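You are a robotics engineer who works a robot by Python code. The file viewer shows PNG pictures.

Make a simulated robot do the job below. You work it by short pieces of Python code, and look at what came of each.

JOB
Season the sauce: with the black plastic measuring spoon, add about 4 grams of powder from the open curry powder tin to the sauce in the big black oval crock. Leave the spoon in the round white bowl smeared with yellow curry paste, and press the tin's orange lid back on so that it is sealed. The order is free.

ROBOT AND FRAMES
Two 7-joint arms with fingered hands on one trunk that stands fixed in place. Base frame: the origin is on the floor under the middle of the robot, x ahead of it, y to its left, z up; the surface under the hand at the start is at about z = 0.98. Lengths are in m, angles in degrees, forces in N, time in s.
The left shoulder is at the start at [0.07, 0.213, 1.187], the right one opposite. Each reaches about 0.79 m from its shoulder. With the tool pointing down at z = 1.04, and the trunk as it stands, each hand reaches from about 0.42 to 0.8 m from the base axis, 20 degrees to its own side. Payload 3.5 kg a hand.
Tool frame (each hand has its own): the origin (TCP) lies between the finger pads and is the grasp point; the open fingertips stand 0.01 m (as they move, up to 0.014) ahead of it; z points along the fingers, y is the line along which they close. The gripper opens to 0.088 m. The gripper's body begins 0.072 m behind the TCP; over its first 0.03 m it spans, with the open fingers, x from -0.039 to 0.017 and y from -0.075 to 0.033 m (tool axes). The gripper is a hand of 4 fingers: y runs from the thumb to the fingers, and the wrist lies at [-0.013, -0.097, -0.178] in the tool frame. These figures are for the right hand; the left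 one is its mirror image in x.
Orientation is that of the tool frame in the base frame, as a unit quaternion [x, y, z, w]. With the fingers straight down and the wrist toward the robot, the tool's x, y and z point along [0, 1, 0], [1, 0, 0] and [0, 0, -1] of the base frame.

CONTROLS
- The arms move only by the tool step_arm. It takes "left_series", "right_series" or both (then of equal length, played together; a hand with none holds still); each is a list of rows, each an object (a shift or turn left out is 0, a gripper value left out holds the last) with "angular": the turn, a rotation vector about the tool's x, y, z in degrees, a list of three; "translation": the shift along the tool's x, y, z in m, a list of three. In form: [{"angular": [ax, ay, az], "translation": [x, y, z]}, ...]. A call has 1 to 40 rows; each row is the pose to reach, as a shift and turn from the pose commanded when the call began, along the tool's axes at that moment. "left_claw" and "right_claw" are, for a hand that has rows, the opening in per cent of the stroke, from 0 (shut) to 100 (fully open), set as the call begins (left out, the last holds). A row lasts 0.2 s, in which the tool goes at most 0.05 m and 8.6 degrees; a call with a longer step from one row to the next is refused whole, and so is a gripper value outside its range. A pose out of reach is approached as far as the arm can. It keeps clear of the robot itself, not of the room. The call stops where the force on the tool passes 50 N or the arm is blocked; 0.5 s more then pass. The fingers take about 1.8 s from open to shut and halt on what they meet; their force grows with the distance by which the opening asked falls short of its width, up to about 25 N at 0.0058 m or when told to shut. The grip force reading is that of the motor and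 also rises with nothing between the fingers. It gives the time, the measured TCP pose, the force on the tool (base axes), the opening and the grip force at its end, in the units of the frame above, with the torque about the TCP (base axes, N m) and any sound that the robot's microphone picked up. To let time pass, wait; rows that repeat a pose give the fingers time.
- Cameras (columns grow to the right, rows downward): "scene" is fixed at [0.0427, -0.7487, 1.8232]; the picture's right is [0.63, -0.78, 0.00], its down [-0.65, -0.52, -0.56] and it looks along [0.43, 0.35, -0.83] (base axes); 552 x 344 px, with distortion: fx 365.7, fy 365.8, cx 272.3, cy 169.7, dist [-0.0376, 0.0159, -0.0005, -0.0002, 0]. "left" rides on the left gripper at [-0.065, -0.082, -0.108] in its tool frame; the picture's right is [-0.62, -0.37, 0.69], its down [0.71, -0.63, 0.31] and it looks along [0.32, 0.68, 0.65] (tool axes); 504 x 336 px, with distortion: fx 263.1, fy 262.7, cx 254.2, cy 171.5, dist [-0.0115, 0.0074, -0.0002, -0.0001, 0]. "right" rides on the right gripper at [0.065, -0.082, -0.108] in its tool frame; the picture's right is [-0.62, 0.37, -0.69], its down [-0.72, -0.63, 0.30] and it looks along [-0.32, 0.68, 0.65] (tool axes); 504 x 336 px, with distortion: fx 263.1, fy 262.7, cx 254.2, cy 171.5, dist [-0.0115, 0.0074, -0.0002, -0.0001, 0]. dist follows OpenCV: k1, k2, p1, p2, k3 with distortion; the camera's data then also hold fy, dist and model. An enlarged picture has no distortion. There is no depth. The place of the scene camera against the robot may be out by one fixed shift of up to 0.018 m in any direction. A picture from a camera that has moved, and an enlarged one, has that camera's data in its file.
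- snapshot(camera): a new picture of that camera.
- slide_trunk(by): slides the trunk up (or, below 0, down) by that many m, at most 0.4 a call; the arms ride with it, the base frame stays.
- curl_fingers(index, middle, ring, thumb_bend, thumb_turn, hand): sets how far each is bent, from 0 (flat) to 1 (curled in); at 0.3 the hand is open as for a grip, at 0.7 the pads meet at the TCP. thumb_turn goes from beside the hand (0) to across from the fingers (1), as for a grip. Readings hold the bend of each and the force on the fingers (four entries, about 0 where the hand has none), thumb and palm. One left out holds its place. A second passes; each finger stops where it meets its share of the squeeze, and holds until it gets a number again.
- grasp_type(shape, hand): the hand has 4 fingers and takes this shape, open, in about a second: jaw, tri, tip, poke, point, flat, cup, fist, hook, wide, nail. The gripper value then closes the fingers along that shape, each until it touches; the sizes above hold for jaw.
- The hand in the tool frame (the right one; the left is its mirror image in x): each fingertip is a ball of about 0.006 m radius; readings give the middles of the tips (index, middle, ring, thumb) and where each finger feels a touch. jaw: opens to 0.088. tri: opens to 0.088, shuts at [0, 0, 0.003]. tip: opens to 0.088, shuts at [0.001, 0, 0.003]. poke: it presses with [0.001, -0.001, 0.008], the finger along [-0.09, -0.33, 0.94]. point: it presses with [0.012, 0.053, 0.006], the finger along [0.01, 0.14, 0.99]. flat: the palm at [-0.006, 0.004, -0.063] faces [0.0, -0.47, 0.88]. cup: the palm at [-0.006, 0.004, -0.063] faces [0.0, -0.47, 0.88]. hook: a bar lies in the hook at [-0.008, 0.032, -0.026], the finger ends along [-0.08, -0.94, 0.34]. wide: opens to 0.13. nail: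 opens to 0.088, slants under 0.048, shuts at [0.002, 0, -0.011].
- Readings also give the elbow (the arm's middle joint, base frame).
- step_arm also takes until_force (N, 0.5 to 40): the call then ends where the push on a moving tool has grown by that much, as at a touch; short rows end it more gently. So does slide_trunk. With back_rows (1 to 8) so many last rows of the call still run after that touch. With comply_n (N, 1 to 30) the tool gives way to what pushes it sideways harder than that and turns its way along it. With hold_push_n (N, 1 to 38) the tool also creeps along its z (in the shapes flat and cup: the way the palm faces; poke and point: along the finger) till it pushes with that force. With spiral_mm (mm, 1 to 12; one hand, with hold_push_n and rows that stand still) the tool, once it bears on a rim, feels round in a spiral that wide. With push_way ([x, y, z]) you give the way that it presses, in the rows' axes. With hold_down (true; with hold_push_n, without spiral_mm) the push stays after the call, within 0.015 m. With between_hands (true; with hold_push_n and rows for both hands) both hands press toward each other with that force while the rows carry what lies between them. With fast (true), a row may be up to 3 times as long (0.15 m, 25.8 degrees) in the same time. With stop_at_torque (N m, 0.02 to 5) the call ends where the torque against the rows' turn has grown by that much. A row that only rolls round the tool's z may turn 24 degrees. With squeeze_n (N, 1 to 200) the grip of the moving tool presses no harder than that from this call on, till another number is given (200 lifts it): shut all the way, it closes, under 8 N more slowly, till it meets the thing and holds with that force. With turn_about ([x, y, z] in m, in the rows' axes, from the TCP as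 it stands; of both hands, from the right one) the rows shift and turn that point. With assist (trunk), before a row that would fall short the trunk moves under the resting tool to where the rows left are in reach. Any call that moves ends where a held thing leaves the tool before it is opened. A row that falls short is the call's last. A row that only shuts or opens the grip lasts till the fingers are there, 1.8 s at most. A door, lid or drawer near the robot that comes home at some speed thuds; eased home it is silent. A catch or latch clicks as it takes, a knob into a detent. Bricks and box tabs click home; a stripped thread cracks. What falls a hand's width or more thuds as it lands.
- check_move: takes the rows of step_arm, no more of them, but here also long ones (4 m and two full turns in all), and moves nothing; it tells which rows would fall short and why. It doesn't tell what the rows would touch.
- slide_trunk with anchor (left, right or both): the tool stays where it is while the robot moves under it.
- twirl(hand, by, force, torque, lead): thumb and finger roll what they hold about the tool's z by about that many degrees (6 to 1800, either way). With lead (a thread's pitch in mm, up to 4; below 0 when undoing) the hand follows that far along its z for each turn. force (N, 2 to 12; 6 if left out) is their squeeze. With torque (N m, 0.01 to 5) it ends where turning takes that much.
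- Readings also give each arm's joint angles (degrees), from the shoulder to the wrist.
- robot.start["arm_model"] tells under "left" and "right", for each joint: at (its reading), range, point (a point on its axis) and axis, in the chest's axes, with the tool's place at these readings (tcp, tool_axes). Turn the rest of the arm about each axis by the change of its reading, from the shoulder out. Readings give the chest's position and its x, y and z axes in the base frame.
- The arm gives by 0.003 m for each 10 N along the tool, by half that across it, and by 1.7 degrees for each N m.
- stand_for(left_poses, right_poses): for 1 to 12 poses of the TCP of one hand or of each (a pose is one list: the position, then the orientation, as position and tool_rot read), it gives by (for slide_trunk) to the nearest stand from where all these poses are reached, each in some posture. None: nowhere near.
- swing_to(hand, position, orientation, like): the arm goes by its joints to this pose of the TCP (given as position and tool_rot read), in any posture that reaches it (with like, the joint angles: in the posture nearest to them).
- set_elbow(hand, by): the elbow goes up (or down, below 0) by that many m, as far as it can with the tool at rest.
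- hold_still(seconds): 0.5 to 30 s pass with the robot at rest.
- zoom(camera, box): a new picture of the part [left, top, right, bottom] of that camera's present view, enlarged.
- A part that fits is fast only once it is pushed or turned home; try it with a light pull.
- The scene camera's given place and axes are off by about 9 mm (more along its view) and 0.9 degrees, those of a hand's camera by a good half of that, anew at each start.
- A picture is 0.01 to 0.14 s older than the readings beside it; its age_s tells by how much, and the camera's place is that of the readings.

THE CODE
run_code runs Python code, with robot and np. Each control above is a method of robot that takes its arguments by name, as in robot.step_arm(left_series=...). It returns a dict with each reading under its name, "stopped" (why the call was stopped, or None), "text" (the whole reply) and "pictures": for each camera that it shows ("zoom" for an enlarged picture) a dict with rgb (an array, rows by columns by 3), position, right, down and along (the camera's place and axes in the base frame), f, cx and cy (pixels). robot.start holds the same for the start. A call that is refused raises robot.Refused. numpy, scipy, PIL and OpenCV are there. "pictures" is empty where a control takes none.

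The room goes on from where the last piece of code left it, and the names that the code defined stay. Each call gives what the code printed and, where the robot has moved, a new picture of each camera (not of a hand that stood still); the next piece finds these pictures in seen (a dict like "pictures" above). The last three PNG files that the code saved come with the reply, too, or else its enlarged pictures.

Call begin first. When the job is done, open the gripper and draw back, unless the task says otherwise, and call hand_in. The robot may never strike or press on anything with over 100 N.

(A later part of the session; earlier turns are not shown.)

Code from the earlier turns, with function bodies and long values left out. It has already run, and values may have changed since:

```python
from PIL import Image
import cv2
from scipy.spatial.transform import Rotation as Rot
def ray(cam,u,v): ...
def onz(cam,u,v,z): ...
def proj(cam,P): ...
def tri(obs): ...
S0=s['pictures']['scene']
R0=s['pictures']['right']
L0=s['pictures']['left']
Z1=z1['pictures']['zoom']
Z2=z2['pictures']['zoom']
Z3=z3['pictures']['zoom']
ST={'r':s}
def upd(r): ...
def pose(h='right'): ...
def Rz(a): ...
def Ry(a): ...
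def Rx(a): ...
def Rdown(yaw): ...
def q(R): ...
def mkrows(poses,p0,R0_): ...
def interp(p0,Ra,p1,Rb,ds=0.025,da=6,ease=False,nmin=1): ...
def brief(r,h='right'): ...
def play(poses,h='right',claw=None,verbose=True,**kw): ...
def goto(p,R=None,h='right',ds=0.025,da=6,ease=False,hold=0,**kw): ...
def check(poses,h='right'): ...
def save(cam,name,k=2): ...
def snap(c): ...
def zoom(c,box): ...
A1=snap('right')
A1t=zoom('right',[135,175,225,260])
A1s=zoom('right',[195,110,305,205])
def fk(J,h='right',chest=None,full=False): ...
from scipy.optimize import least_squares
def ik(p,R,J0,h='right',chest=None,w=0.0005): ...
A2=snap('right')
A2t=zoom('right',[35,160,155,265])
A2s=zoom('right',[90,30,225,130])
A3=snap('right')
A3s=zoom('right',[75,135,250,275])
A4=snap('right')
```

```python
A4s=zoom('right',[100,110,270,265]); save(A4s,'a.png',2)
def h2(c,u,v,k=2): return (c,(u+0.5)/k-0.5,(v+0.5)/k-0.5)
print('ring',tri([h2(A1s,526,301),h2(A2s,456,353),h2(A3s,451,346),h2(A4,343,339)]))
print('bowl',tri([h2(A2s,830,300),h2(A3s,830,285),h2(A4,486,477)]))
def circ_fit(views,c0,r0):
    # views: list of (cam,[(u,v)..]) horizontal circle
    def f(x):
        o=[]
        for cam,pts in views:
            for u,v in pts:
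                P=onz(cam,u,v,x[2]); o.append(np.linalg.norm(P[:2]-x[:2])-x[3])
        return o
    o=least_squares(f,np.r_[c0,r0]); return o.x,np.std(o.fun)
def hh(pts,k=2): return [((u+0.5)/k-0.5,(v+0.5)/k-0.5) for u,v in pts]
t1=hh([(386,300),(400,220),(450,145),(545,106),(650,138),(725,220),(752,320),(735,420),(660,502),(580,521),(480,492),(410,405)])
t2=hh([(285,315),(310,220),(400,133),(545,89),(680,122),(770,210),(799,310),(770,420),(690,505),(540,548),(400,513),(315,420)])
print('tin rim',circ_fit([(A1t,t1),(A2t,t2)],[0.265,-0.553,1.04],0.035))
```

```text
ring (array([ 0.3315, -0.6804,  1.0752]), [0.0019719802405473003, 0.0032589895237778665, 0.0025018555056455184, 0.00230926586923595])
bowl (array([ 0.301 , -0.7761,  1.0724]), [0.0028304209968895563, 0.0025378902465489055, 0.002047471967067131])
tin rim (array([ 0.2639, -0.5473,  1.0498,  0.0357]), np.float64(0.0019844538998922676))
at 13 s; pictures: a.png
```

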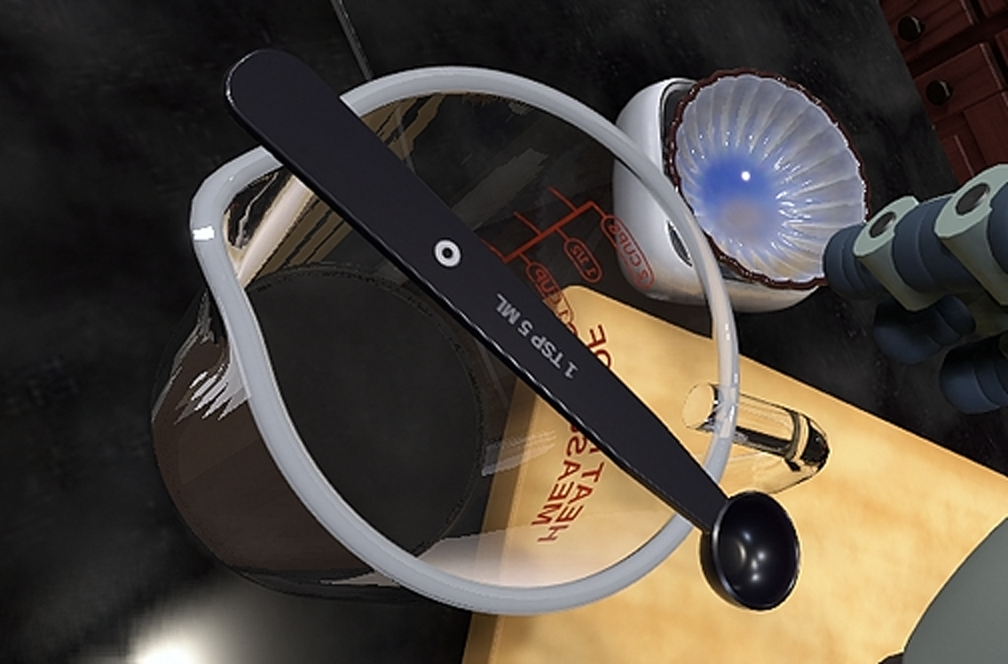

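```python
def camR(c): return np.array([c['right'],c['down'],c['along']]).T
CAL={'right':np.zeros(6),'scene':np.zeros(6),'left':np.zeros(6)}
def which(c):
    if np.allclose(c['position'],S0['position']): return 'scene'
    return c.get('who','right')
L0['who']='left'
def fix(c,cal=None):
    x=(cal or CAL)[which(c)]
    M=camR(c); U,_,V=np.linalg.svd(M); M=U@V
    d=dict(c); d['position']=np.array(c['position'])+M@x[:3]
    M2=M@Rot.from_rotvec(x[3:]).as_matrix()
    d['right'],d['down'],d['along']=M2[:,0],M2[:,1],M2[:,2]
    return d
PTS={
'ring':[h2(A1s,526,301),h2(A2s,456,353),h2(A3s,451,346),h2(A4s,447,253),(Z1,186,119)],
'sbowl':[h2(A2s,829,300),h2(A3s,830,285),h2(A4s,753,550),(Z1,291,256)],
'cross':[h2(A1,339,194),h2(A4,263,157),h2(R0,642,600,2.5),(Z2,469,140)],
'edge':[h2(A1,95,514),h2(R0,210,680,2.5),(Z2,174,168)],
'bfar':[h2(A1s,958,116),h2(A3,548,196)],
'bnear':[h2(A1,556,500),h2(A2,470,343)],
'lid':[h2(R0,346,477,2.5),(Z2,234,71)],
}
CIRC={'tin':([(A1t,t1),(A2t,t2),(Z2,[(243,230),(282,193),(322,230),(283,268),(255,203),(311,204),(311,257),(255,257)])],[0.264,-0.547,1.05,0.036])}
def BA(verbose=True):
    names=list(PTS);cn=list(CIRC)
    x0=np.r_[CAL['right'],CAL['scene'],CAL['left'],np.concatenate([tri(PTS[n])[0] for n in names]),np.concatenate([CIRC[n][1] for n in cn])]
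    def f(x):
        cal={'right':x[:6],'scene':x[6:12],'left':x[12:18]};o=[]
        cache={}
        def F(c):
            if id(c) not in cache: cache[id(c)]=fix(c,cal)
            return cache[id(c)]
        for i,n in enumerate(names):
            P=x[18+3*i:21+3*i]
            for c,u,v in PTS[n]:
                og,d=ray(F(c),u,v); D=np.linalg.norm(P-og)
                sg=np.hypot(0.0006,D*0.7/c['f'])
                o+=list(np.cross(P-og,d)/sg)
        k=18+3*len(names)
        for i,n in enumerate(cn):
            C=x[k+4*i:k+4*i+4]
            for c,pts in CIRC[n][0]:
                for u,v in pts:
                    P=onz(F(c),u,v,C[2]); o.append((np.linalg.norm(P[:2]-C[:2])-C[3])/(0.0005*np.sqrt(len(pts))))
        o+=list(x[:3]/0.003)+list(x[3:6]/np.radians(0.35))+list(x[6:9]/0.008)+list(x[9:12]/np.radians(0.6))+list(x[12:15]/0.003)+list(x[15:18]/np.radians(0.35))
        return np.array(o)
    o=least_squares(f,x0,x_scale=0.01,loss='soft_l1');x=o.x
    CAL.update({'right':x[:6],'scene':x[6:12],'left':x[12:18]})
    res={n:x[18+3*i:21+3*i] for i,n in enumerate(names)}
    k=18+3*len(names);res.update({n:x[k+4*i:k+4*i+4] for i,n in enumerate(cn)})
    if verbose:
        print('cost',o.cost,len(o.fun),'max',np.abs(o.fun[:-18]).max())
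        for k_,v in CAL.items(): print(k_,v[:3],np.degrees(v[3:]))
        for n in names: print(n,res[n],np.array(tri([(fix(c),u,v) for c,u,v in PTS[n]])[1]))
        for n in cn: print(n,res[n])
    return res
G=BA()
# fingertips in picture
p,R=pose(); 
for t in ST['r']['right_fingertips']:
    print(proj(A4,p+R@np.array(t))*2,proj(fix(A4),p+R@np.array(t))*2)
```

```text
cost 6.591532032797533 116 max 0.984728704049467
right [ 0.0006 -0.0055  0.0025] [0.2833 0.4377 0.0502]
scene [-0.0027  0.0007 -0.0003] [ 0.236   0.0369 -0.4021]
left [0. 0. 0.] [ 0. -0.  0.]
ring [ 0.3349 -0.6801  1.0848] [0.0004 0.0006 0.0002 0.0004 0.    ]
sbowl [ 0.3051 -0.7727  1.083 ] [0.0006 0.0008 0.0003 0.0003]
cross [ 0.4851 -0.6249  0.9843] [0.0007 0.0004 0.0007 0.0008]
edge [ 0.2691 -0.4099  0.9832] [0.0005 0.0004 0.0002]
bfar [ 0.4253 -1.1037  1.0029] [0. 0.]
bnear [ 0.1482 -0.7834  0.9806] [0.0007 0.0007]
lid [ 0.3883 -0.3868  0.9952] [0.0007 0.0007]
tin [ 0.268  -0.554   1.0518  0.0355]
[[530.6397 328.1974]] [[525.0585 346.594 ]]
[[553.3536 353.7766]] [[548.1439 371.9671]]
[[582.8384 380.2307]] [[578.0351 398.5431]]
[[396.8902 614.808 ]] [[387.2076 650.1652]]
at 13 s; pictures: none, as the robot has not moved
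```

```python
ring=G['ring'];sb=G['sbowl']
ax=(sb-ring);ax[2]=0;ax/=np.linalg.norm(ax);lat=np.cross([0,0,1],ax)
print('axis',ax,np.degrees(np.arctan2(ax[1],ax[0])))
def loc(c,u,v,z=1.0848):
    P=onz(fix(c),(u+.5)/2-.5,(v+.5)/2-.5,z)-ring; return np.round(np.array([P@ax,P@lat])*1000,1)
print('A3s',[tuple(loc(A3s,u,v)) for u,v in [(131,390),(200,334),(200,444),(451,303),(451,392),(700,275),(700,343),(785,273),(788,316),(787,285),(872,290),(822,233),(836,339)]])
print('A4s',[tuple(loc(A4s,u,v)) for u,v in [(238,65),(302,60),(233,116),(480,240),(415,275),(712,550),(799,555),(750,492),(760,608)]])
print('A2s',[tuple(loc(A2s,u,v)) for u,v in [(157,385),(200,338),(230,442),(456,312),(456,400)]])
print('jug',circ_fit([(fix(A3s),hh([(490,55),(650,112),(750,230),(770,360),(707,522),(540,607),(330,110),(250,235)])),(fix(A4s),hh([(450,80),(620,145),(728,360),(680,530),(530,598),(340,510)]))],[0.33,-0.70,1.08],0.056))
# powder edge
def on_cyl(c,u,v,C,r):
    o,d=ray(c,u,v); a=d[:2]@d[:2]; e=o[:2]-C[:2]; b=2*e@d[:2]; cc=e@e-r*r
    t=(-b+np.sqrt(max(b*b-4*a*cc,0)))/(2*a); return o+d*t
TIN=G['tin']
print('powder1',[on_cyl(fix(A1t),u,v,TIN,0.035)[2].round(4) for u,v in hh([(450,182),(520,205),(580,260),(610,355),(595,445),(555,510)])])
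print('powder2',[on_cyl(fix(A2t),u,v,TIN,0.035)[2].round(4) for u,v in hh([(345,207),(400,183),(470,176),(590,200),(660,258),(690,350),(675,440),(620,512)])])
print('lid',circ_fit([(fix(R0),hh([(280,475),(300,428),(340,413),(385,427),(412,480),(395,525),(355,541),(305,522)],2.5)),(fix(Z2),[(198,71),(234,41),(270,70),(235,102),(209,49),(260,49),(260,92),(209,93)])],[0.388,-0.387,0.995],0.037))
print('bowl',circ_fit([(fix(R0),hh([(248,190),(270,138),(330,120),(420,148),(485,215),(506,285),(485,343),(425,363),(330,328),(268,260)],2.5)),(fix(S0),hh([(560,340),(580,303),(632,287),(685,303),(704,345),(680,390),(630,406),(580,390)],2.5))],[0.52,-0.29,1.03],0.075))
print('crock rim',tri([(fix(Z3),372,272),h2(fix(A1),412,78)]))
print('sauce',tri([(fix(Z3),327,185),h2(fix(R0),700,330,2.5)]))
```

```text
axis [-0.3069 -0.9517  0.    ] -107.8748968572429
A3s [(np.float64(-51.5), np.float64(1.3)), (np.float64(-40.7), np.float64(8.6)), (np.float64(-43.3), np.float64(-9.0)), (np.float64(1.8), np.float64(7.9)), (np.float64(-1.6), np.float64(-8.5)), (np.float64(59.4), np.float64(6.5)), (np.float64(55.2), np.float64(-8.4)), (np.float64(83.6), np.float64(4.1)), (np.float64(81.3), np.float64(-6.1)), (np.float64(83.3), np.float64(1.2)), (np.float64(110.1), np.float64(-3.5)), (np.float64(98.4), np.float64(12.6)), (np.float64(94.2), np.float64(-13.7))]
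A4s [(np.float64(-50.7), np.float64(-1.0)), (np.float64(-44.5), np.float64(9.7)), (np.float64(-44.6), np.float64(-9.6)), (np.float64(3.4), np.float64(8.2)), (np.float64(-1.8), np.float64(-8.3)), (np.float64(86.0), np.float64(-8.6)), (np.float64(108.3), np.float64(6.4)), (np.float64(88.5), np.float64(9.7)), (np.float64(104.0), np.float64(-11.2))]
A2s [(np.float64(-52.9), np.float64(2.0)), (np.float64(-42.6), np.float64(8.3)), (np.float64(-47.3), np.float64(-8.5)), (np.float64(3.8), np.float64(7.2)), (np.float64(-5.8), np.float64(-8.1))]
jug (array([ 0.3316, -0.7036,  1.0809,  0.0562]), np.float64(0.0005565191012373643))
powder1 [np.float64(1.0015), np.float64(1.0039), np.float64(1.0057), np.float64(1.0054), np.float64(1.0052), np.float64(1.0086)]
powder2 [np.float64(1.0038), np.float64(1.006), np.float64(1.004), np.float64(1.0065), np.float64(1.0067), np.float64(1.0039), np.float64(1.003), np.float64(0.9984)]
lid (array([ 0.3881, -0.3879,  0.9989,  0.0383]), np.float64(0.0004995577509649738))
bowl (array([ 0.5064, -0.3025,  1.0345,  0.0831]), np.float64(0.0013808375163748626))
crock rim (array([ 0.5078, -0.6178,  1.1204]), [0.0027930991203653677, 0.0027930991203653096])
sauce (array([ 0.6144, -0.4941,  1.0923]), [0.010137706195183628, 0.010137706195183583])
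at 13 s; pictures: none, as the robot has not moved
```

```python
r=upd(robot.slide_trunk(by=0.07)); brief(r)
for shp in ('tri','jaw'):
    r=upd(robot.grasp_type(shape=shp,hand='right'))
    print(shp,r['right_fingertips'])
    for c in (40,19):
        p,R=pose(); r=play([(p,R)]*5,claw=c,verbose=False)
        print(shp,c,r['right_width'],r['right_fingertips'],r['right_bend'])
    save(snap('right'),shp+'.png',2)
r=upd(robot.hold_still(seconds=5)); print(r['text'])
```

```text
t 14.3 stop None pos [0.2719, -0.6993, 1.2393] q [0.818, 0.575, 0.001, -0.002] F [0.2, -0.1, 0.2] w 0.0873 gf 0.2 J [161.9, 42.0, -95.5, 57.5, -74.6, -30.0, -2.3] chestz 1.2562
tri [[0.0073, 0.049, 0.0018], [-0.0066, 0.0505, 0.0028], [-0.0209, -0.0057, -0.0409], [-0.0001, -0.05, 0.001]]
tri 40 0.0362 [[0.0071, 0.0237, 0.0029], [-0.007, 0.0239, 0.0024], [-0.0207, -0.0061, -0.046], [0.0004, -0.0245, 0.0026]] [0.54, 0.54, 0.95, 0.54, 1.0]
tri 19 0.0162 [[0.0065, 0.0137, 0.0048], [-0.0071, 0.0137, 0.003], [-0.0207, -0.0061, -0.046], [0.0003, -0.0145, 0.0022]] [0.62, 0.62, 0.95, 0.62, 1.0]
jaw [[0.0049, 0.0481, 0.0041], [-0.009, 0.049, 0.0039], [-0.0247, 0.0418, 0.0012], [0.0, -0.0492, 0.002]]
jaw 40 0.0359 [[0.0051, 0.024, 0.003], [-0.0091, 0.0233, 0.0032], [-0.0227, 0.0236, -0.0005], [0.0001, -0.0245, 0.0021]] [0.54, 0.54, 0.54, 0.53, 1.0]
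jaw 19 0.0161 [[0.0049, 0.0152, 0.0033], [-0.0092, 0.0141, 0.0026], [-0.0235, 0.0152, -0.0003], [0.0002, -0.0153, 0.0028]] [0.62, 0.63, 0.63, 0.63, 1.0]
time: 29.9
left_position: [0.4179, 0.2192, 1.289]
left_tool_rot: [0.707, 0.707, 0.001, -0.001]
left_force: [-0.1, 0.6, 0.4]
left_mean force: [-0.08, 0.01, -0.16]
left_moment: [0.02, 0.01, 0.0]
left_width: 0.0877
left_grasp_force: 0.0
left_shape: jaw
left_bend: [0.3, 0.3, 0.3, 0.3, 0.97]
left_finger forces: [0.0, 0.0, 0.2, 0.0, 0.0, 0.0]
left_fingertips: [[-0.0052, 0.0491, 0.0025], [0.0098, 0.0507, 0.0031], [0.0229, 0.0503, -0.0003], [-0.0005, -0.0497, 0.0006]]
left_joint angles: [166.5, 46.1, 57.8, 120.4, 74.7, -21.6, -20.4]
left_elbow: [0.1345, 0.4095, 1.4696]
right_position: [0.2715, -0.6995, 1.2395]
right_tool_rot: [0.818, 0.575, 0.001, -0.002]
right_force: [-0.8, -0.4, -1.0]
right_mean force: [0.0, 0.04, -0.02]
right_moment: [0.0, -0.05, -0.04]
right_width: 0.0161
right_grasp_force: 0.1
right_shape: jaw
right_bend: [0.62, 0.63, 0.63, 0.63, 1.0]
right_finger forces: [0.1, 0.0, 0.0, 0.0, 0.1, 0.0]
right_fingertips: [[0.0049, 0.0152, 0.0033], [-0.0092, 0.0141, 0.0026], [-0.0235, 0.0152, -0.0003], [0.0002, -0.0153, 0.0028]]
right_joint angles: [162.0, 42.0, -95.5, 57.5, -74.6, -30.1, -2.2]
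right_elbow: [0.129, -0.4332, 1.4461]
trunk travel left (down, up): [-0.82, 0.02]
chest position: [0.0019, -0.0021, 1.2562]
chest axes: [[1.0, 0.0, -0.0016], [0.0, 1.0, 0.0012], [0.0016, -0.0012, 1.0]]
at 30 s; pictures: scene, right, left, tri.png, jaw.png
```

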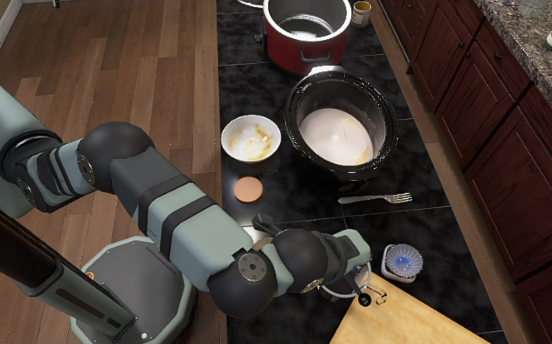

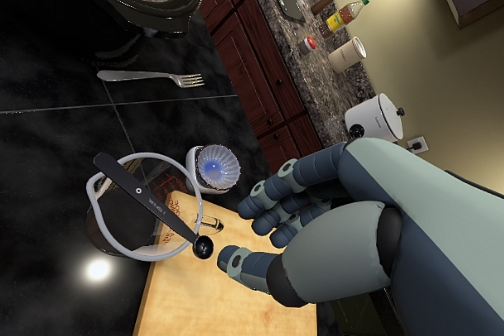

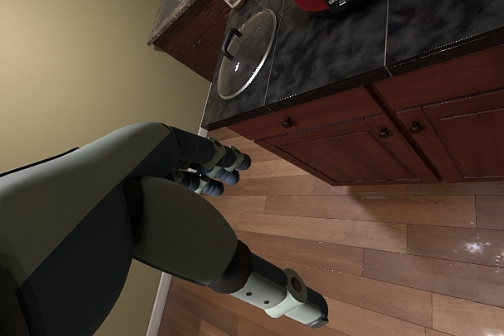

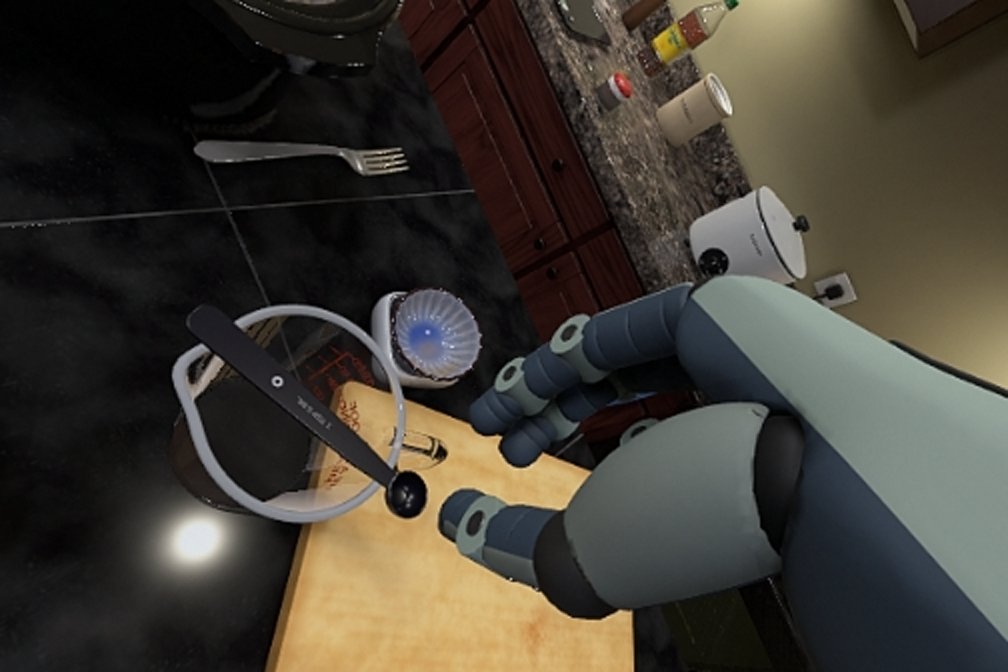

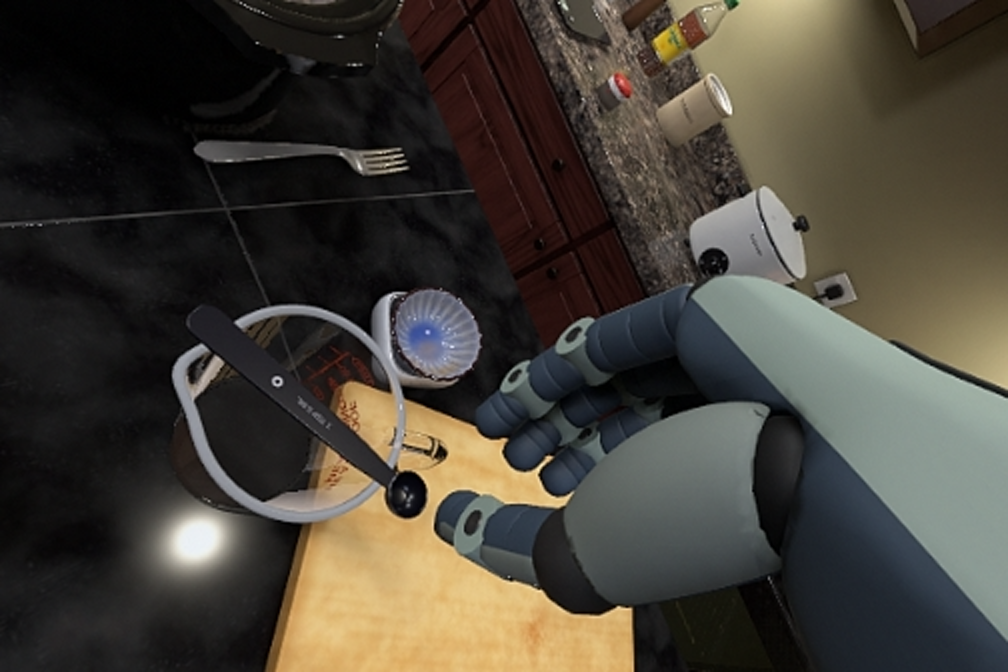

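```python
def draw(c,name,curves=(),pts=(),k=2,raw=False):
    im=cv2.resize(c['rgb'],None,fx=k,fy=k,interpolation=cv2.INTER_CUBIC).copy()
    cf=c if raw else fix(c)
    for cv in curves:
        uv=(proj(cf,cv)+.5)*k-.5
        cv2.polylines(im,[np.round(uv*16).astype(np.int32)],False,(0,255,0),1,cv2.LINE_AA,4)
    for P in pts:
        uv=(proj(cf,P)[0]+.5)*k-.5
        cv2.drawMarker(im,(int(round(uv[0])),int(round(uv[1]))),(255,0,0),cv2.MARKER_CROSS,10,1)
    Image.fromarray(im).save(name)
def circle(C,r,n=(0,0,1)):
    n=np.array(n,float);n/=np.linalg.norm(n);a=np.cross(n,[1,0.1,0.05]);a/=np.linalg.norm(a);b=np.cross(n,a)
    t=np.linspace(0,2*np.pi,60); return np.array(C)[:3]+r*(np.outer(np.cos(t),a)+np.outer(np.sin(t),b))
def tips(h='right'):
    p,R=pose(h); return [p+R@np.array(t) for t in ST['r'][h+'_fingertips']]
B1=zoom('right',[190,160,340,290])
draw(B1,'a.png',[circle(t,0.006,t-fix(B1)['position']) for t in tips()],tips())
# spoon frame: columns d (toward bowl), l (left), n (up)
def Rsp(yaw,pitch=0,roll=0): return Rz(yaw)@Ry(pitch)@Rx(roll)
M=np.array([[-1,0,0],[0,1,0],[0,0,-1.]]) # tool axes in spoon frame
print(Rsp(-107.87)@M-Rdown(-17.87))
L=0.105
def tool_from(b,Rs): return np.array(b)-Rs[:,0]*L,Rs@M
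J=ST['r']['right_joint angles']
for yaw in (-108,-90,-70,-50,-130,-150):
    out=[]
    for pit,z in ((0,1.09),(50,1.0),(75,1.0)):
        p,R=tool_from([TIN[0],TIN[1],z],Rsp(yaw,pit))
        Jx,e,a=ik(p,R,J); out.append((np.round(Jx),round(e,3),round(a,1)))
    print(yaw,out)
```

```text
[[0. 0. 0.]
 [0. 0. 0.]
 [0. 0. 0.]]
-108 [(array([143.,   9., -80., 138., -63.,   7., -42.]), np.float64(0.0), np.float64(0.0)), (array([161.,  55., -83.,  98., -81., -27., -12.]), np.float64(0.0), np.float64(0.0)), (array([169.,  65., -82.,  84., -83., -33.,  11.]), np.float64(0.038), np.float64(12.7))]
-90 [(array([148.,  18., -87., 136., -69.,  -7., -65.]), np.float64(0.0), np.float64(0.0)), (array([167.,  62., -80.,  85., -83., -46., -10.]), np.float64(0.0), np.float64(0.0)), (array([169.,  71., -71.,  73., -83., -52.,  14.]), np.float64(0.05), np.float64(15.4))]
-70 [(array([148.,  26., -93., 128., -76., -22., -81.]), np.float64(0.0), np.float64(0.0)), (array([169.,  67., -71.,  75., -83., -68.,  -9.]), np.float64(0.009), np.float64(3.0)), (array([ 126.,   99.,   28.,   51.,  -27., -114.,  -12.]), np.float64(0.0), np.float64(0.0))]
-50 [(array([147.,  33., -95., 116., -83., -36., -92.]), np.float64(0.0), np.float64(0.0)), (array([ 169.,   64.,  -45.,   74.,   30.,  -97., -109.]), np.float64(0.0), np.float64(0.0)), (array([ 161.,   79.,  -30.,   57.,   -0., -114.,  -58.]), np.float64(0.02), np.float64(6.8))]
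-130 [(array([133.,  -3., -75., 135., -53.,  15.,  -3.]), np.float64(0.0), np.float64(0.0)), (array([162.,  49., -85., 113., -74.,  -6., -12.]), np.float64(0.0), np.float64(0.0)), (array([169.,  60., -89.,  99., -83., -12.,   7.]), np.float64(0.024), np.float64(9.3))]
-150 [(array([126., -10., -73., 127., -41.,  10.,  31.]), np.float64(0.0), np.float64(0.0)), (array([161.,  45., -82., 124., -68.,  14.,  -7.]), np.float64(0.0), np.float64(0.0)), (array([169.,  57., -92., 114., -83.,   6.,   2.]), np.float64(0.016), np.float64(6.9))]
at 30 s; pictures: a.png
```

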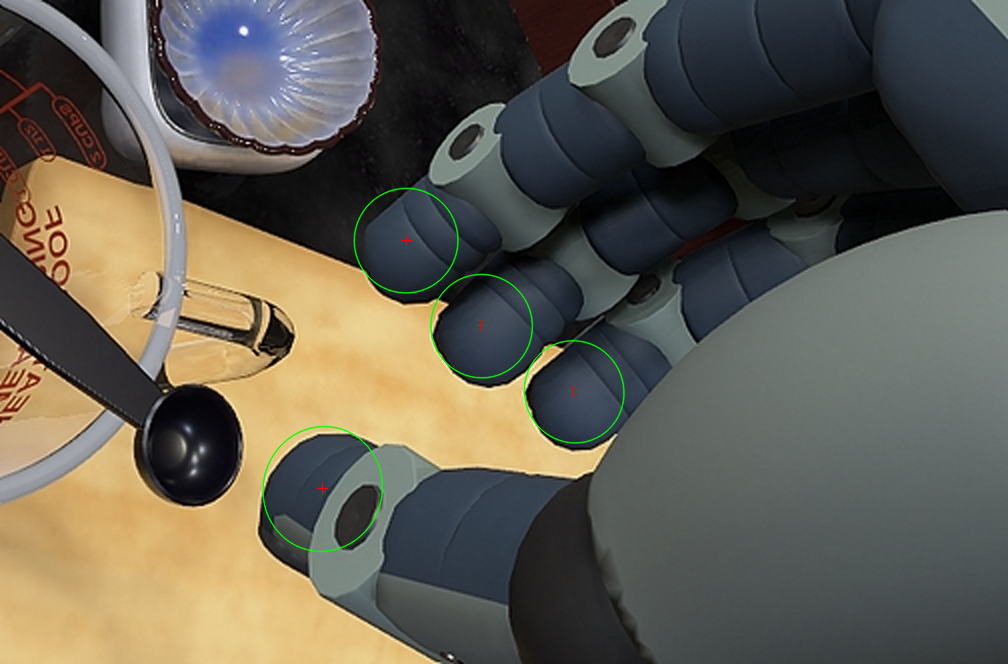

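```python
YS=-107.87
RG=Rsp(YS)@M
pg=ring+ax*(-0.010)
r=goto([pg[0],pg[1],1.125],RG,claw=0,hold=3)
r=goto([pg[0],pg[1],1.102],RG,ds=0.008,hold=1)
B2=zoom('right',[150,130,380,336])
outline=np.array([ring+ax*a+lat*b for a,b in [(-0.052,0),(-0.043,0.009),(0,0.0082),(0.057,0.007),(0.083,0.005),(0.083,-0.005),(0.057,-0.007),(0,-0.0082),(-0.043,-0.009),(-0.052,0)]])
draw(B2,'a.png',[outline,circle(sb,0.0137)],[ring])
print(r['right_fingertips'])
```

```text
t 32.1 stop None pos [0.3358, -0.6717, 1.1241] q [0.808, 0.589, 0.001, -0.001] F [0.5, -0.9, 0.4] w 0.0 gf 25.0 J [141.3, 39.0, -82.1, 75.3, -66.1, -11.3, -13.3] chestz 1.2562
t 33.4 stop None pos [0.3399, -0.671, 1.1009] q [0.809, 0.588, -0.003, 0.004] F [0.9, 0.3, 0.2] w 0.0 gf 25.9 J [138.4, 39.5, -79.8, 77.1, -64.3, -8.2, -15.4] chestz 1.2562
[[0.005, -0.0013, 0.0017], [-0.0085, 0.0037, 0.004], [-0.0232, 0.0036, 0.0005], [-0.0016, 0.0032, 0.0006]]
at 33 s; pictures: scene, right, a.png
```

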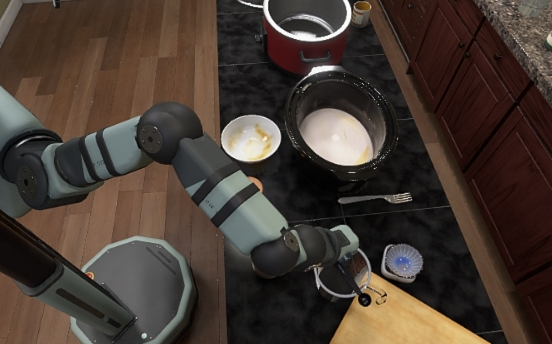

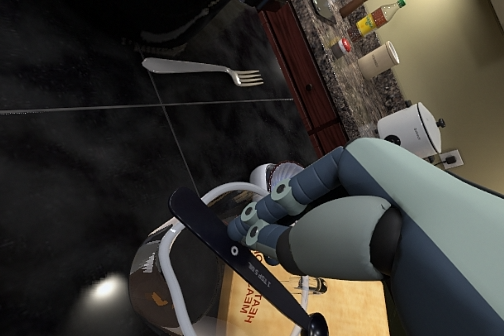

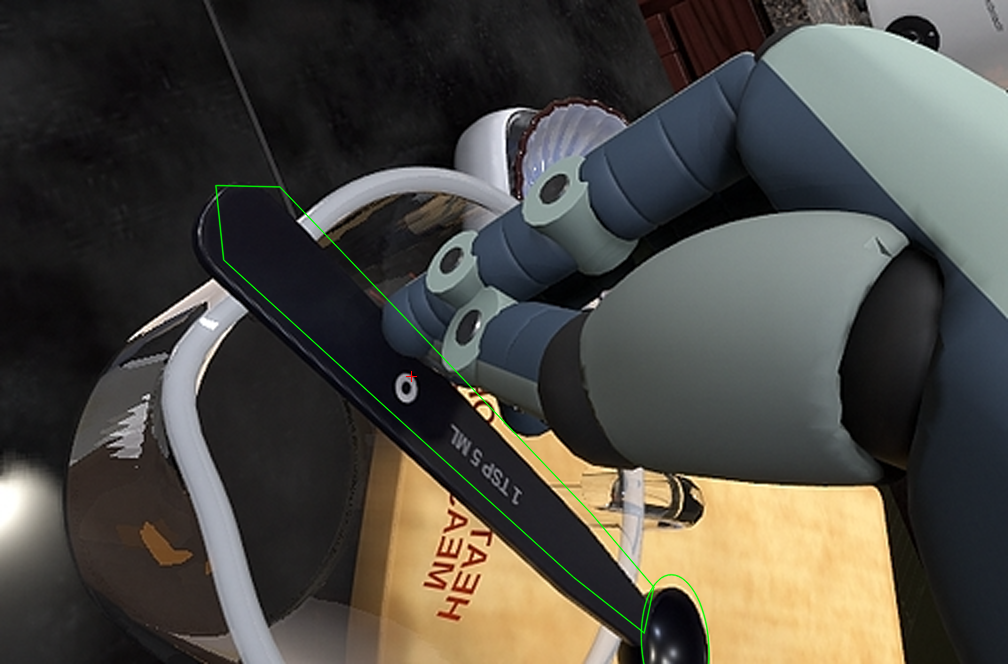

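```python
r=goto([pg[0],pg[1],1.101],RG,claw=4,hold=5)
print(r['right_fingertips'])
r=goto([pg[0],pg[1],1.089],RG,ds=0.0006,until_force=2.0)
print(r['right_fingertips'],r['right_finger forces'])
print(np.array(tips()))
B3=zoom('right',[150,130,380,336])
draw(B3,'a.png',[outline,circle(sb,0.0137)],[ring])
print(r['text'][-700:])
```

```text
t 37.1 stop None pos [0.3369, -0.67, 1.103] q [0.809, 0.588, 0.001, -0.002] F [0.0, -0.2, -0.6] w 0.0013 gf 0.0 J [138.9, 40.2, -80.0, 76.5, -64.8, -9.0, -15.0] chestz 1.2562
[[0.0047, 0.0058, 0.0039], [-0.0109, 0.0078, 0.0037], [-0.0235, 0.0084, 0.0001], [-0.0002, -0.0084, 0.0011]]
t 42.3 stop stopped in row 23 (right hand): the force on the tool changed by as much as was asked; the commanded pose now lies on the row's line, as far along as the tool got pos [0.3385, -0.671, 1.0912] q [0.809, 0.588, 0.001, -0.002] F [-0.1, 0.6, 1.9] w 0.0053 gf 0.1 J [137.7, 40.9, -78.6, 76.5, -64.0, -8.1, -15.6] chestz 1.2562
[[0.0066, 0.0094, 0.003], [-0.0091, 0.0072, 0.0032], [-0.0235, 0.0084, 0.0001], [-0.0002, -0.0084, 0.0011]] [0.0, 1.5, 0.0, 0.0, 0.0, 0.0]
[[ 0.3495 -0.6676  1.0882]
 [ 0.3425 -0.6819  1.0879]
 [ 0.3392 -0.6959  1.091 ]
 [ 0.3304 -0.6686  1.0901]]
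0.0, 1.5, 0.0, 0.0, 0.0, 0.0]
right_fingertips: [[0.0066, 0.0094, 0.003], [-0.0091, 0.0072, 0.0032], [-0.0235, 0.0084, 0.0001], [-0.0002, -0.0084, 0.0011]]
right_touch: [-, [-0.0083, 0.0052, 0.0102], -, -]
right_joint angles: [137.7, 40.9, -78.6, 76.5, -64.0, -8.1, -15.6]
right_elbow: [0.2104, -0.4275, 1.4027]
right joints allow a turn about the tool's z of: [170.0, -30.0]
trunk travel left (down, up): [-0.82, 0.02]
chest position: [0.0023, -0.0019, 1.2562]
chest axes: [[1.0, 0.0, -0.0019], [0.0, 1.0, 0.001], [0.0019, -0.001, 1.0]]
stopped in row 23 (right hand): the force on the tool changed by as much as was asked; the commanded pose now lies on the row's line, as far along as the tool got
at 42 s; pictures: scene, right, a.png
```

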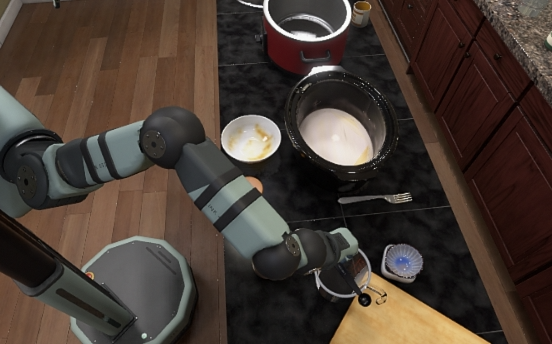

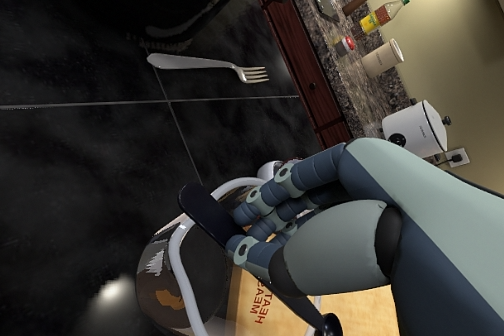

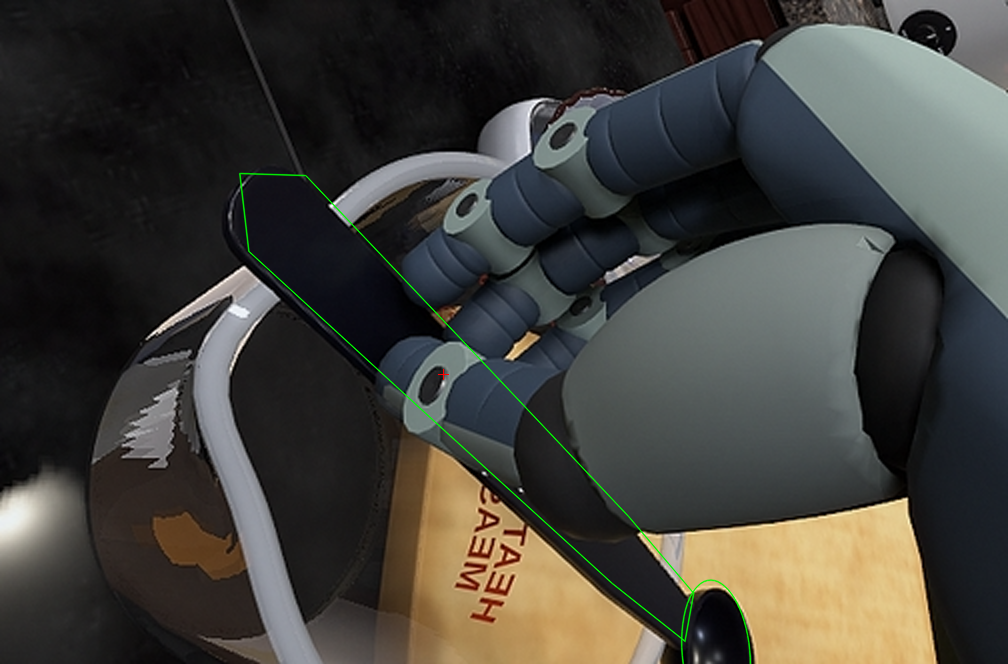

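```python
for z in (1.082,1.083):
    P=onz(fix(B2),*hh([(405,388)])[0],z); print(P,(P-ring)@ax,(P-ring)@lat)
ring2=onz(fix(B2),*hh([(405,388)])[0],1.0825)
r=goto([pg[0],pg[1],1.103],RG,ds=0.005)
r=goto([pg[0],pg[1],1.103],RG,claw=35,hold=5)
B4=zoom('right',[150,130,380,336])
draw(B4,'a.png',[outline-ring+ring2,circle(sb-ring+ring2,0.0137)],[ring2])
print(r['right_fingertips'])
```

```text
[ 0.3335 -0.6815  1.082 ] 0.0017065631612692466 -0.000982803236602648
[ 0.3331 -0.6807  1.083 ] 0.0010708636003080856 -0.0015849199922198165
t 43.3 stop None pos [0.339, -0.6711, 1.1042] q [0.806, 0.592, 0.001, 0.001] F [-1.2, -0.2, -0.5] w 0.0052 gf 0.0 J [139.0, 40.3, -79.8, 76.2, -64.8, -9.0, -15.4] chestz 1.2562
t 44.6 stop None pos [0.338, -0.6701, 1.1019] q [0.809, 0.588, 0.001, 0.001] F [-0.7, -0.6, -0.7] w 0.0295 gf 0.1 J [138.9, 39.8, -79.9, 77.2, -64.6, -8.5, -15.5] chestz 1.2562
[[0.0065, 0.0205, 0.0034], [-0.0095, 0.0213, 0.0048], [-0.0227, 0.0224, 0.0003], [0.0002, -0.0229, 0.0029]]
at 45 s; pictures: scene, right, a.png
```

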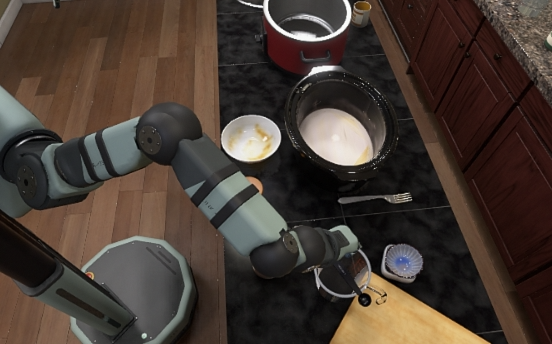

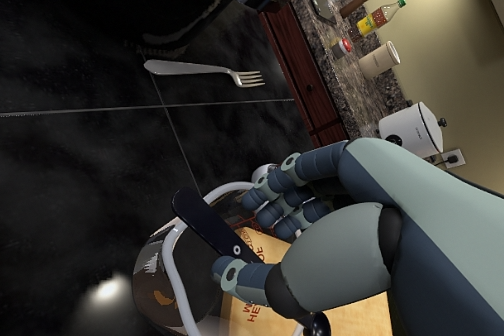

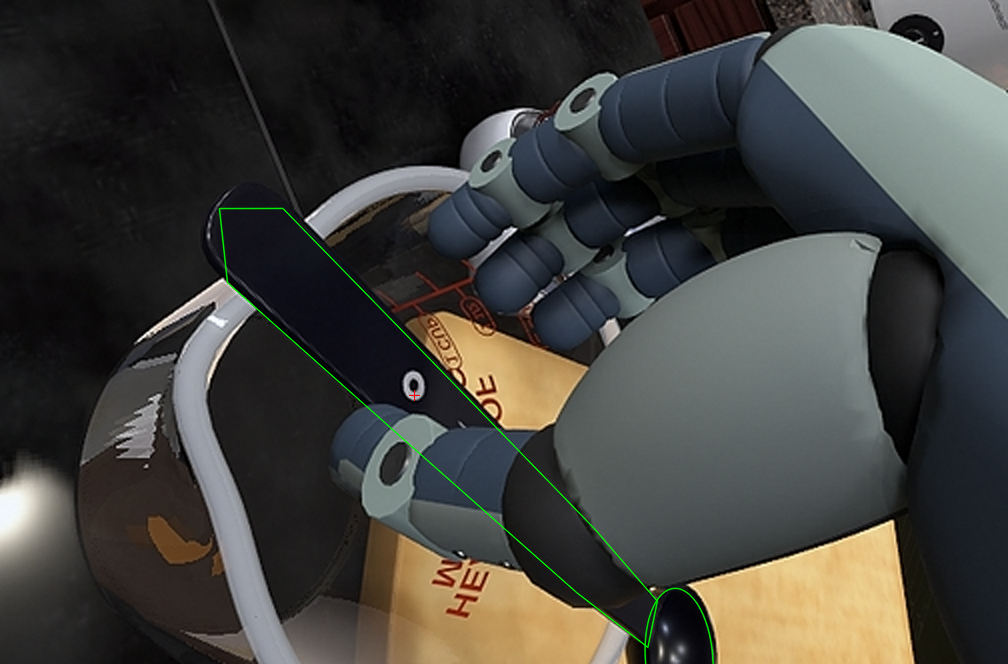

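```python
ringm=np.array([0.3337,-0.6806,1.0825])
pg=ringm+ax*(-0.011)
r=goto([pg[0],pg[1],1.083],RG,ds=0.002,until_force=3,hold=2)
p,R=pose(); print('off',R.T@(p-pg))
r=play([(p,R)]*5,claw=25)
print(r['right_fingertips'],r['right_finger forces'],r['right_touch'] if 'right_touch' in r else '')
B5=zoom('right',[150,130,380,336])
draw(B5,'a.png',[],[ringm]+tips())
save(zoom('scene',[305,230,395,315]),'b.png',2)
```

```text
t 47.2 stop None pos [0.3363, -0.671, 1.0826] q [0.809, 0.588, -0.003, 0.0] F [0.2, -0.6, 0.2] w 0.0296 gf 0.0 J [136.7, 41.1, -78.0, 77.5, -63.2, -6.8, -16.9] chestz 1.2562
off [-0.0011 -0.0005 -0.0001]
t 49.1 stop None pos [0.3363, -0.6711, 1.0827] q [0.809, 0.588, -0.003, 0.0] F [0.1, -0.2, -0.2] w 0.0191 gf 1.1 J [136.7, 41.1, -78.0, 77.5, -63.2, -6.8, -16.9] chestz 1.2562
[[0.0045, 0.0149, 0.0027], [-0.0084, 0.0141, 0.0026], [-0.0223, 0.0111, -0.0006], [0.0001, -0.0133, 0.0017]] [0.3, 0.1, 0.2, 0.0, 0.5, 0.0] [None, None, None, [-0.0003, -0.0082, 0.0019]]
at 49 s; pictures: scene, right, a.png, b.png
```

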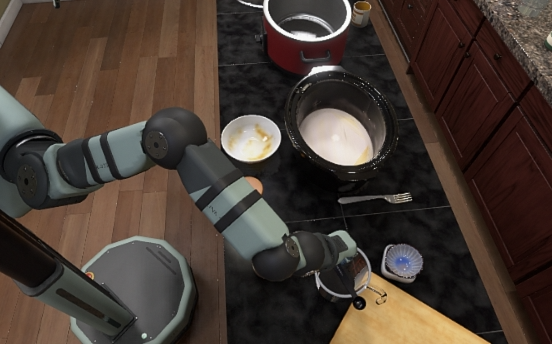

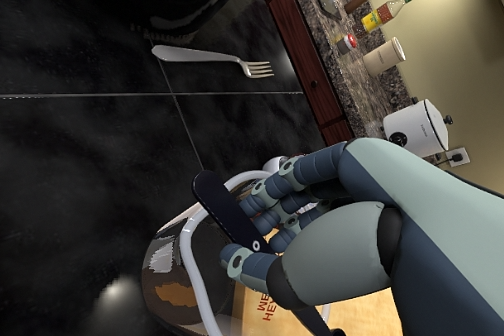

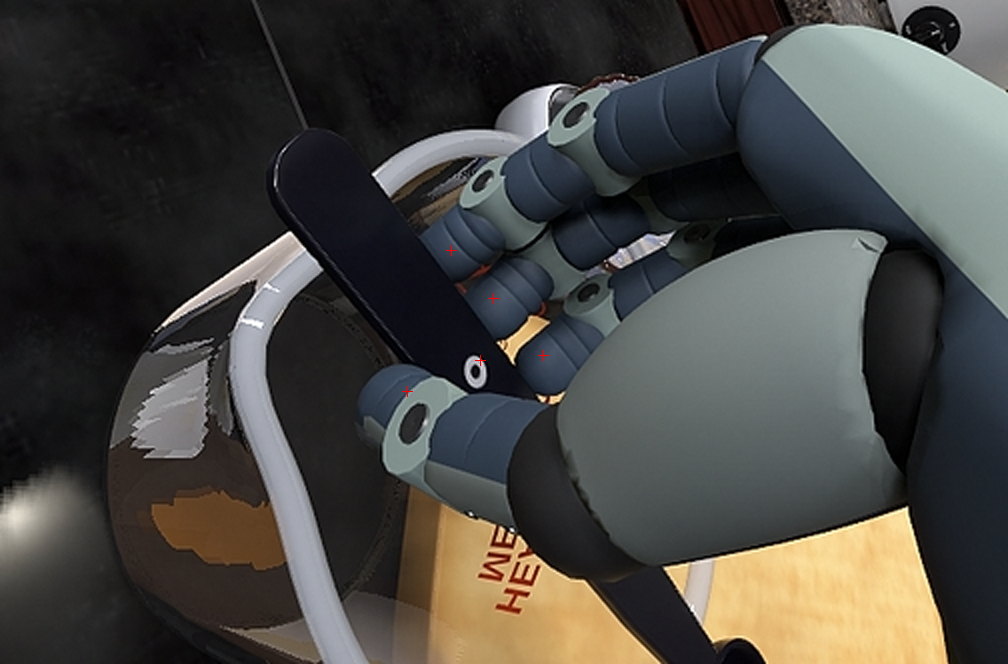

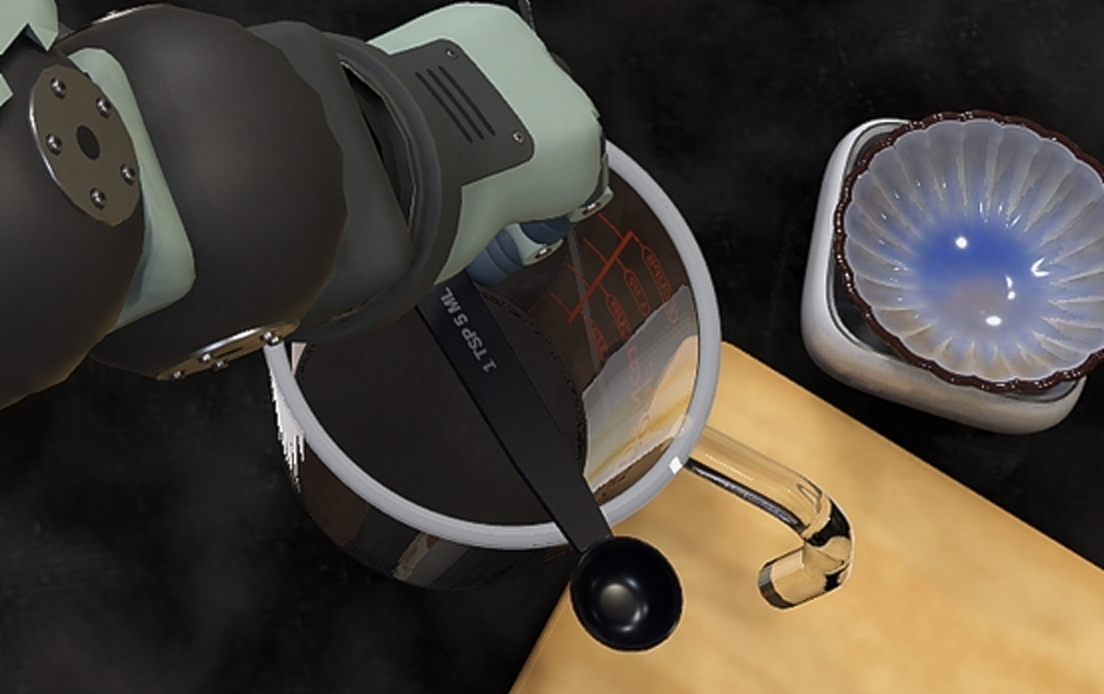

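```python
p,R=pose()
r=play([(p,R)]*6,claw=0,squeeze_n=15)
print(r['right_fingertips'],r['right_finger forces'],r.get('right_touch'))
B6=zoom('right',[150,130,380,336])
draw(B6,'a.png',[],[])
save(zoom('scene',[305,230,395,315]),'b.png',2)
```

```text
t 50.7 stop None pos [0.3363, -0.6711, 1.0827] q [0.809, 0.588, -0.003, 0.0] F [0.0, 0.1, -0.8] w 0.0149 gf 14.8 J [136.7, 41.1, -78.0, 77.5, -63.2, -6.8, -16.9] chestz 1.2562
[[0.0041, 0.014, 0.0032], [-0.0106, 0.0113, 0.0025], [-0.023, 0.0099, -0.0005], [0.0001, -0.0119, 0.0026]] [7.9, 3.6, 1.4, 0.0, 12.8, 0.0] [[0.005, 0.0118, 0.0032], [-0.0092, 0.0083, 0.003], [-0.0223, 0.0064, 0.001], [0.0001, -0.0082, 0.0024]]
at 51 s; pictures: scene, right, a.png, b.png
```

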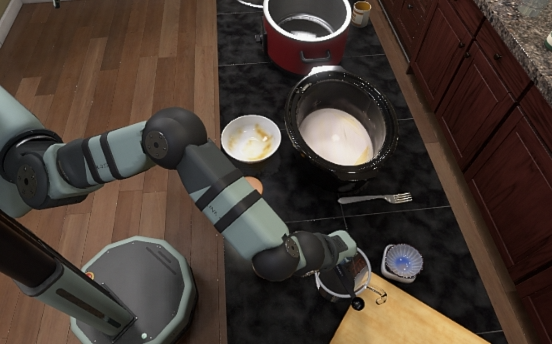

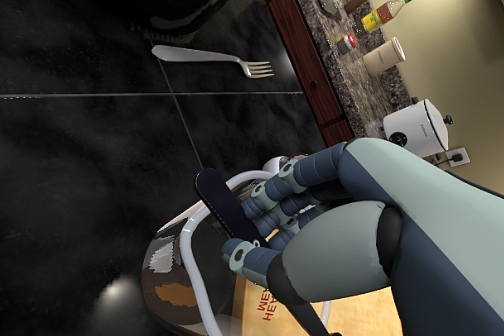

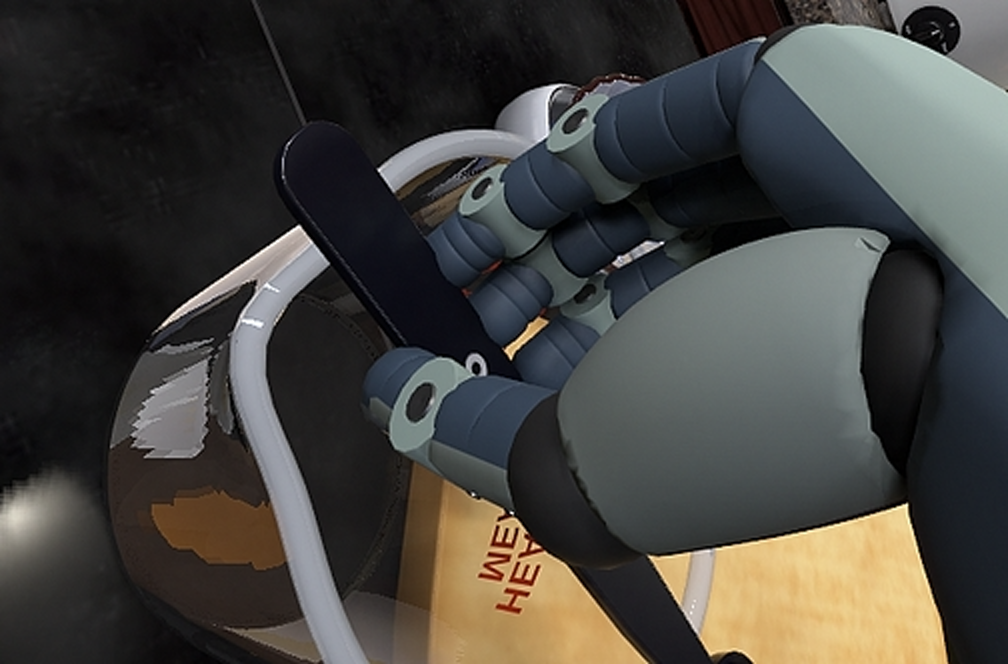

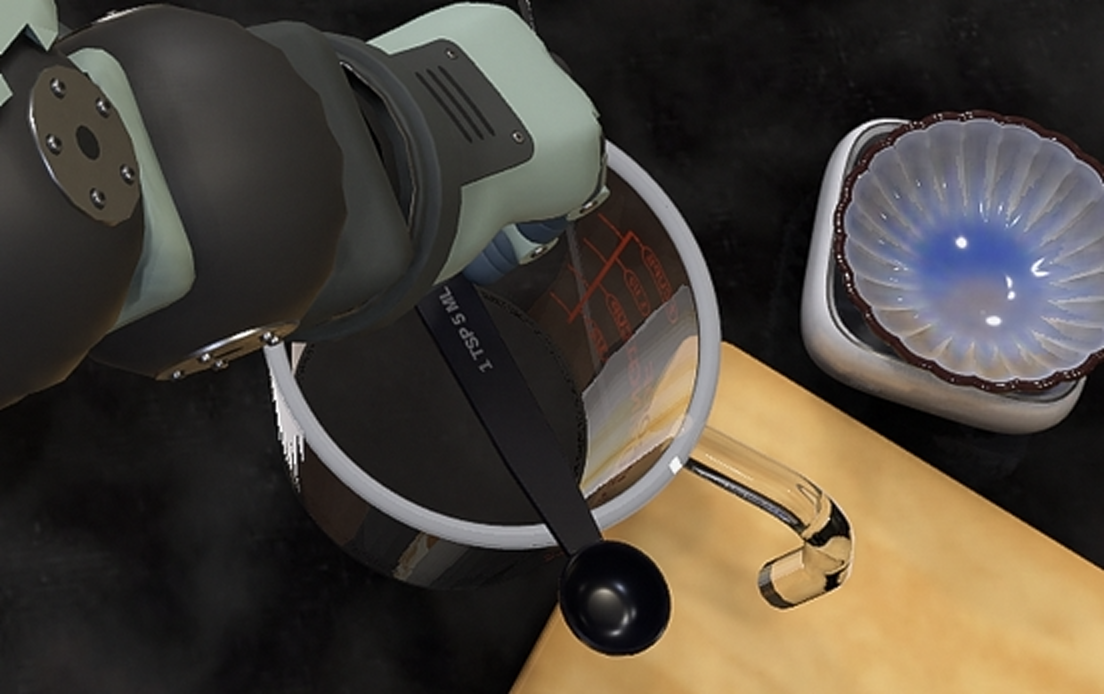

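```python
p,R=pose()
SP0=zoom('scene',[305,230,395,315]); pose0=(p,R)
r=goto(p+[0,0,0.015],R,ds=0.003)
print(r['right_finger forces'],r.get('right_touch'))
r=goto(p+[0,0,0.06],R,ds=0.008,hold=1)
print(r['right_finger forces'],r.get('right_touch'))
B7=zoom('right',[150,130,380,336]); save(B7,'a.png',2)
bt=np.array([-0.108,-0.018,0.002])
def zoom_at(cam,P,half=30):
    c=snap(cam); 
    if cam=='left': c['who']='left'
    u,v=proj(fix(c),P)[0]; H,W=c['rgb'].shape[:2]
    hw=half*W/H
    u=np.clip(u,hw,W-hw);v=np.clip(v,half,H-half)
    z=zoom(cam,[u-hw,v-half,u+hw,v+half])
    if cam=='left': z['who']='left'
    return z
p,R=pose(); SP1=zoom_at('scene',p+R@bt); pose1=(p,R); save(SP1,'b.png',2)
```

```text
t 52.0 stop None pos [0.3363, -0.671, 1.0987] q [0.809, 0.588, -0.003, 0.0] F [0.8, 0.4, -0.2] w 0.0153 gf 14.5 J [138.5, 39.9, -79.7, 77.4, -64.1, -8.3, -15.9] chestz 1.2562
[7.5, 3.7, 1.4, 0.1, 12.7, 0.0] [[0.005, 0.0101, 0.0035], [-0.0091, 0.0086, 0.0033], [-0.0222, 0.0062, 0.0016], [-0.0005, -0.0082, 0.0024]]
t 53.9 stop None pos [0.3361, -0.6709, 1.1415] q [0.809, 0.588, -0.003, 0.0] F [0.0, 0.2, -0.3] w 0.0148 gf 15.5 J [143.2, 37.8, -83.2, 74.6, -66.1, -13.5, -12.2] chestz 1.2562
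[7.1, 4.4, 0.8, 0.0, 11.6, 0.1] [[0.0054, 0.0097, 0.0028], [-0.0094, 0.0097, 0.0031], [-0.0232, 0.0089, 0.0046], [-0.0013, -0.0078, 0.0025]]
at 54 s; pictures: scene, right, a.png, b.png
```

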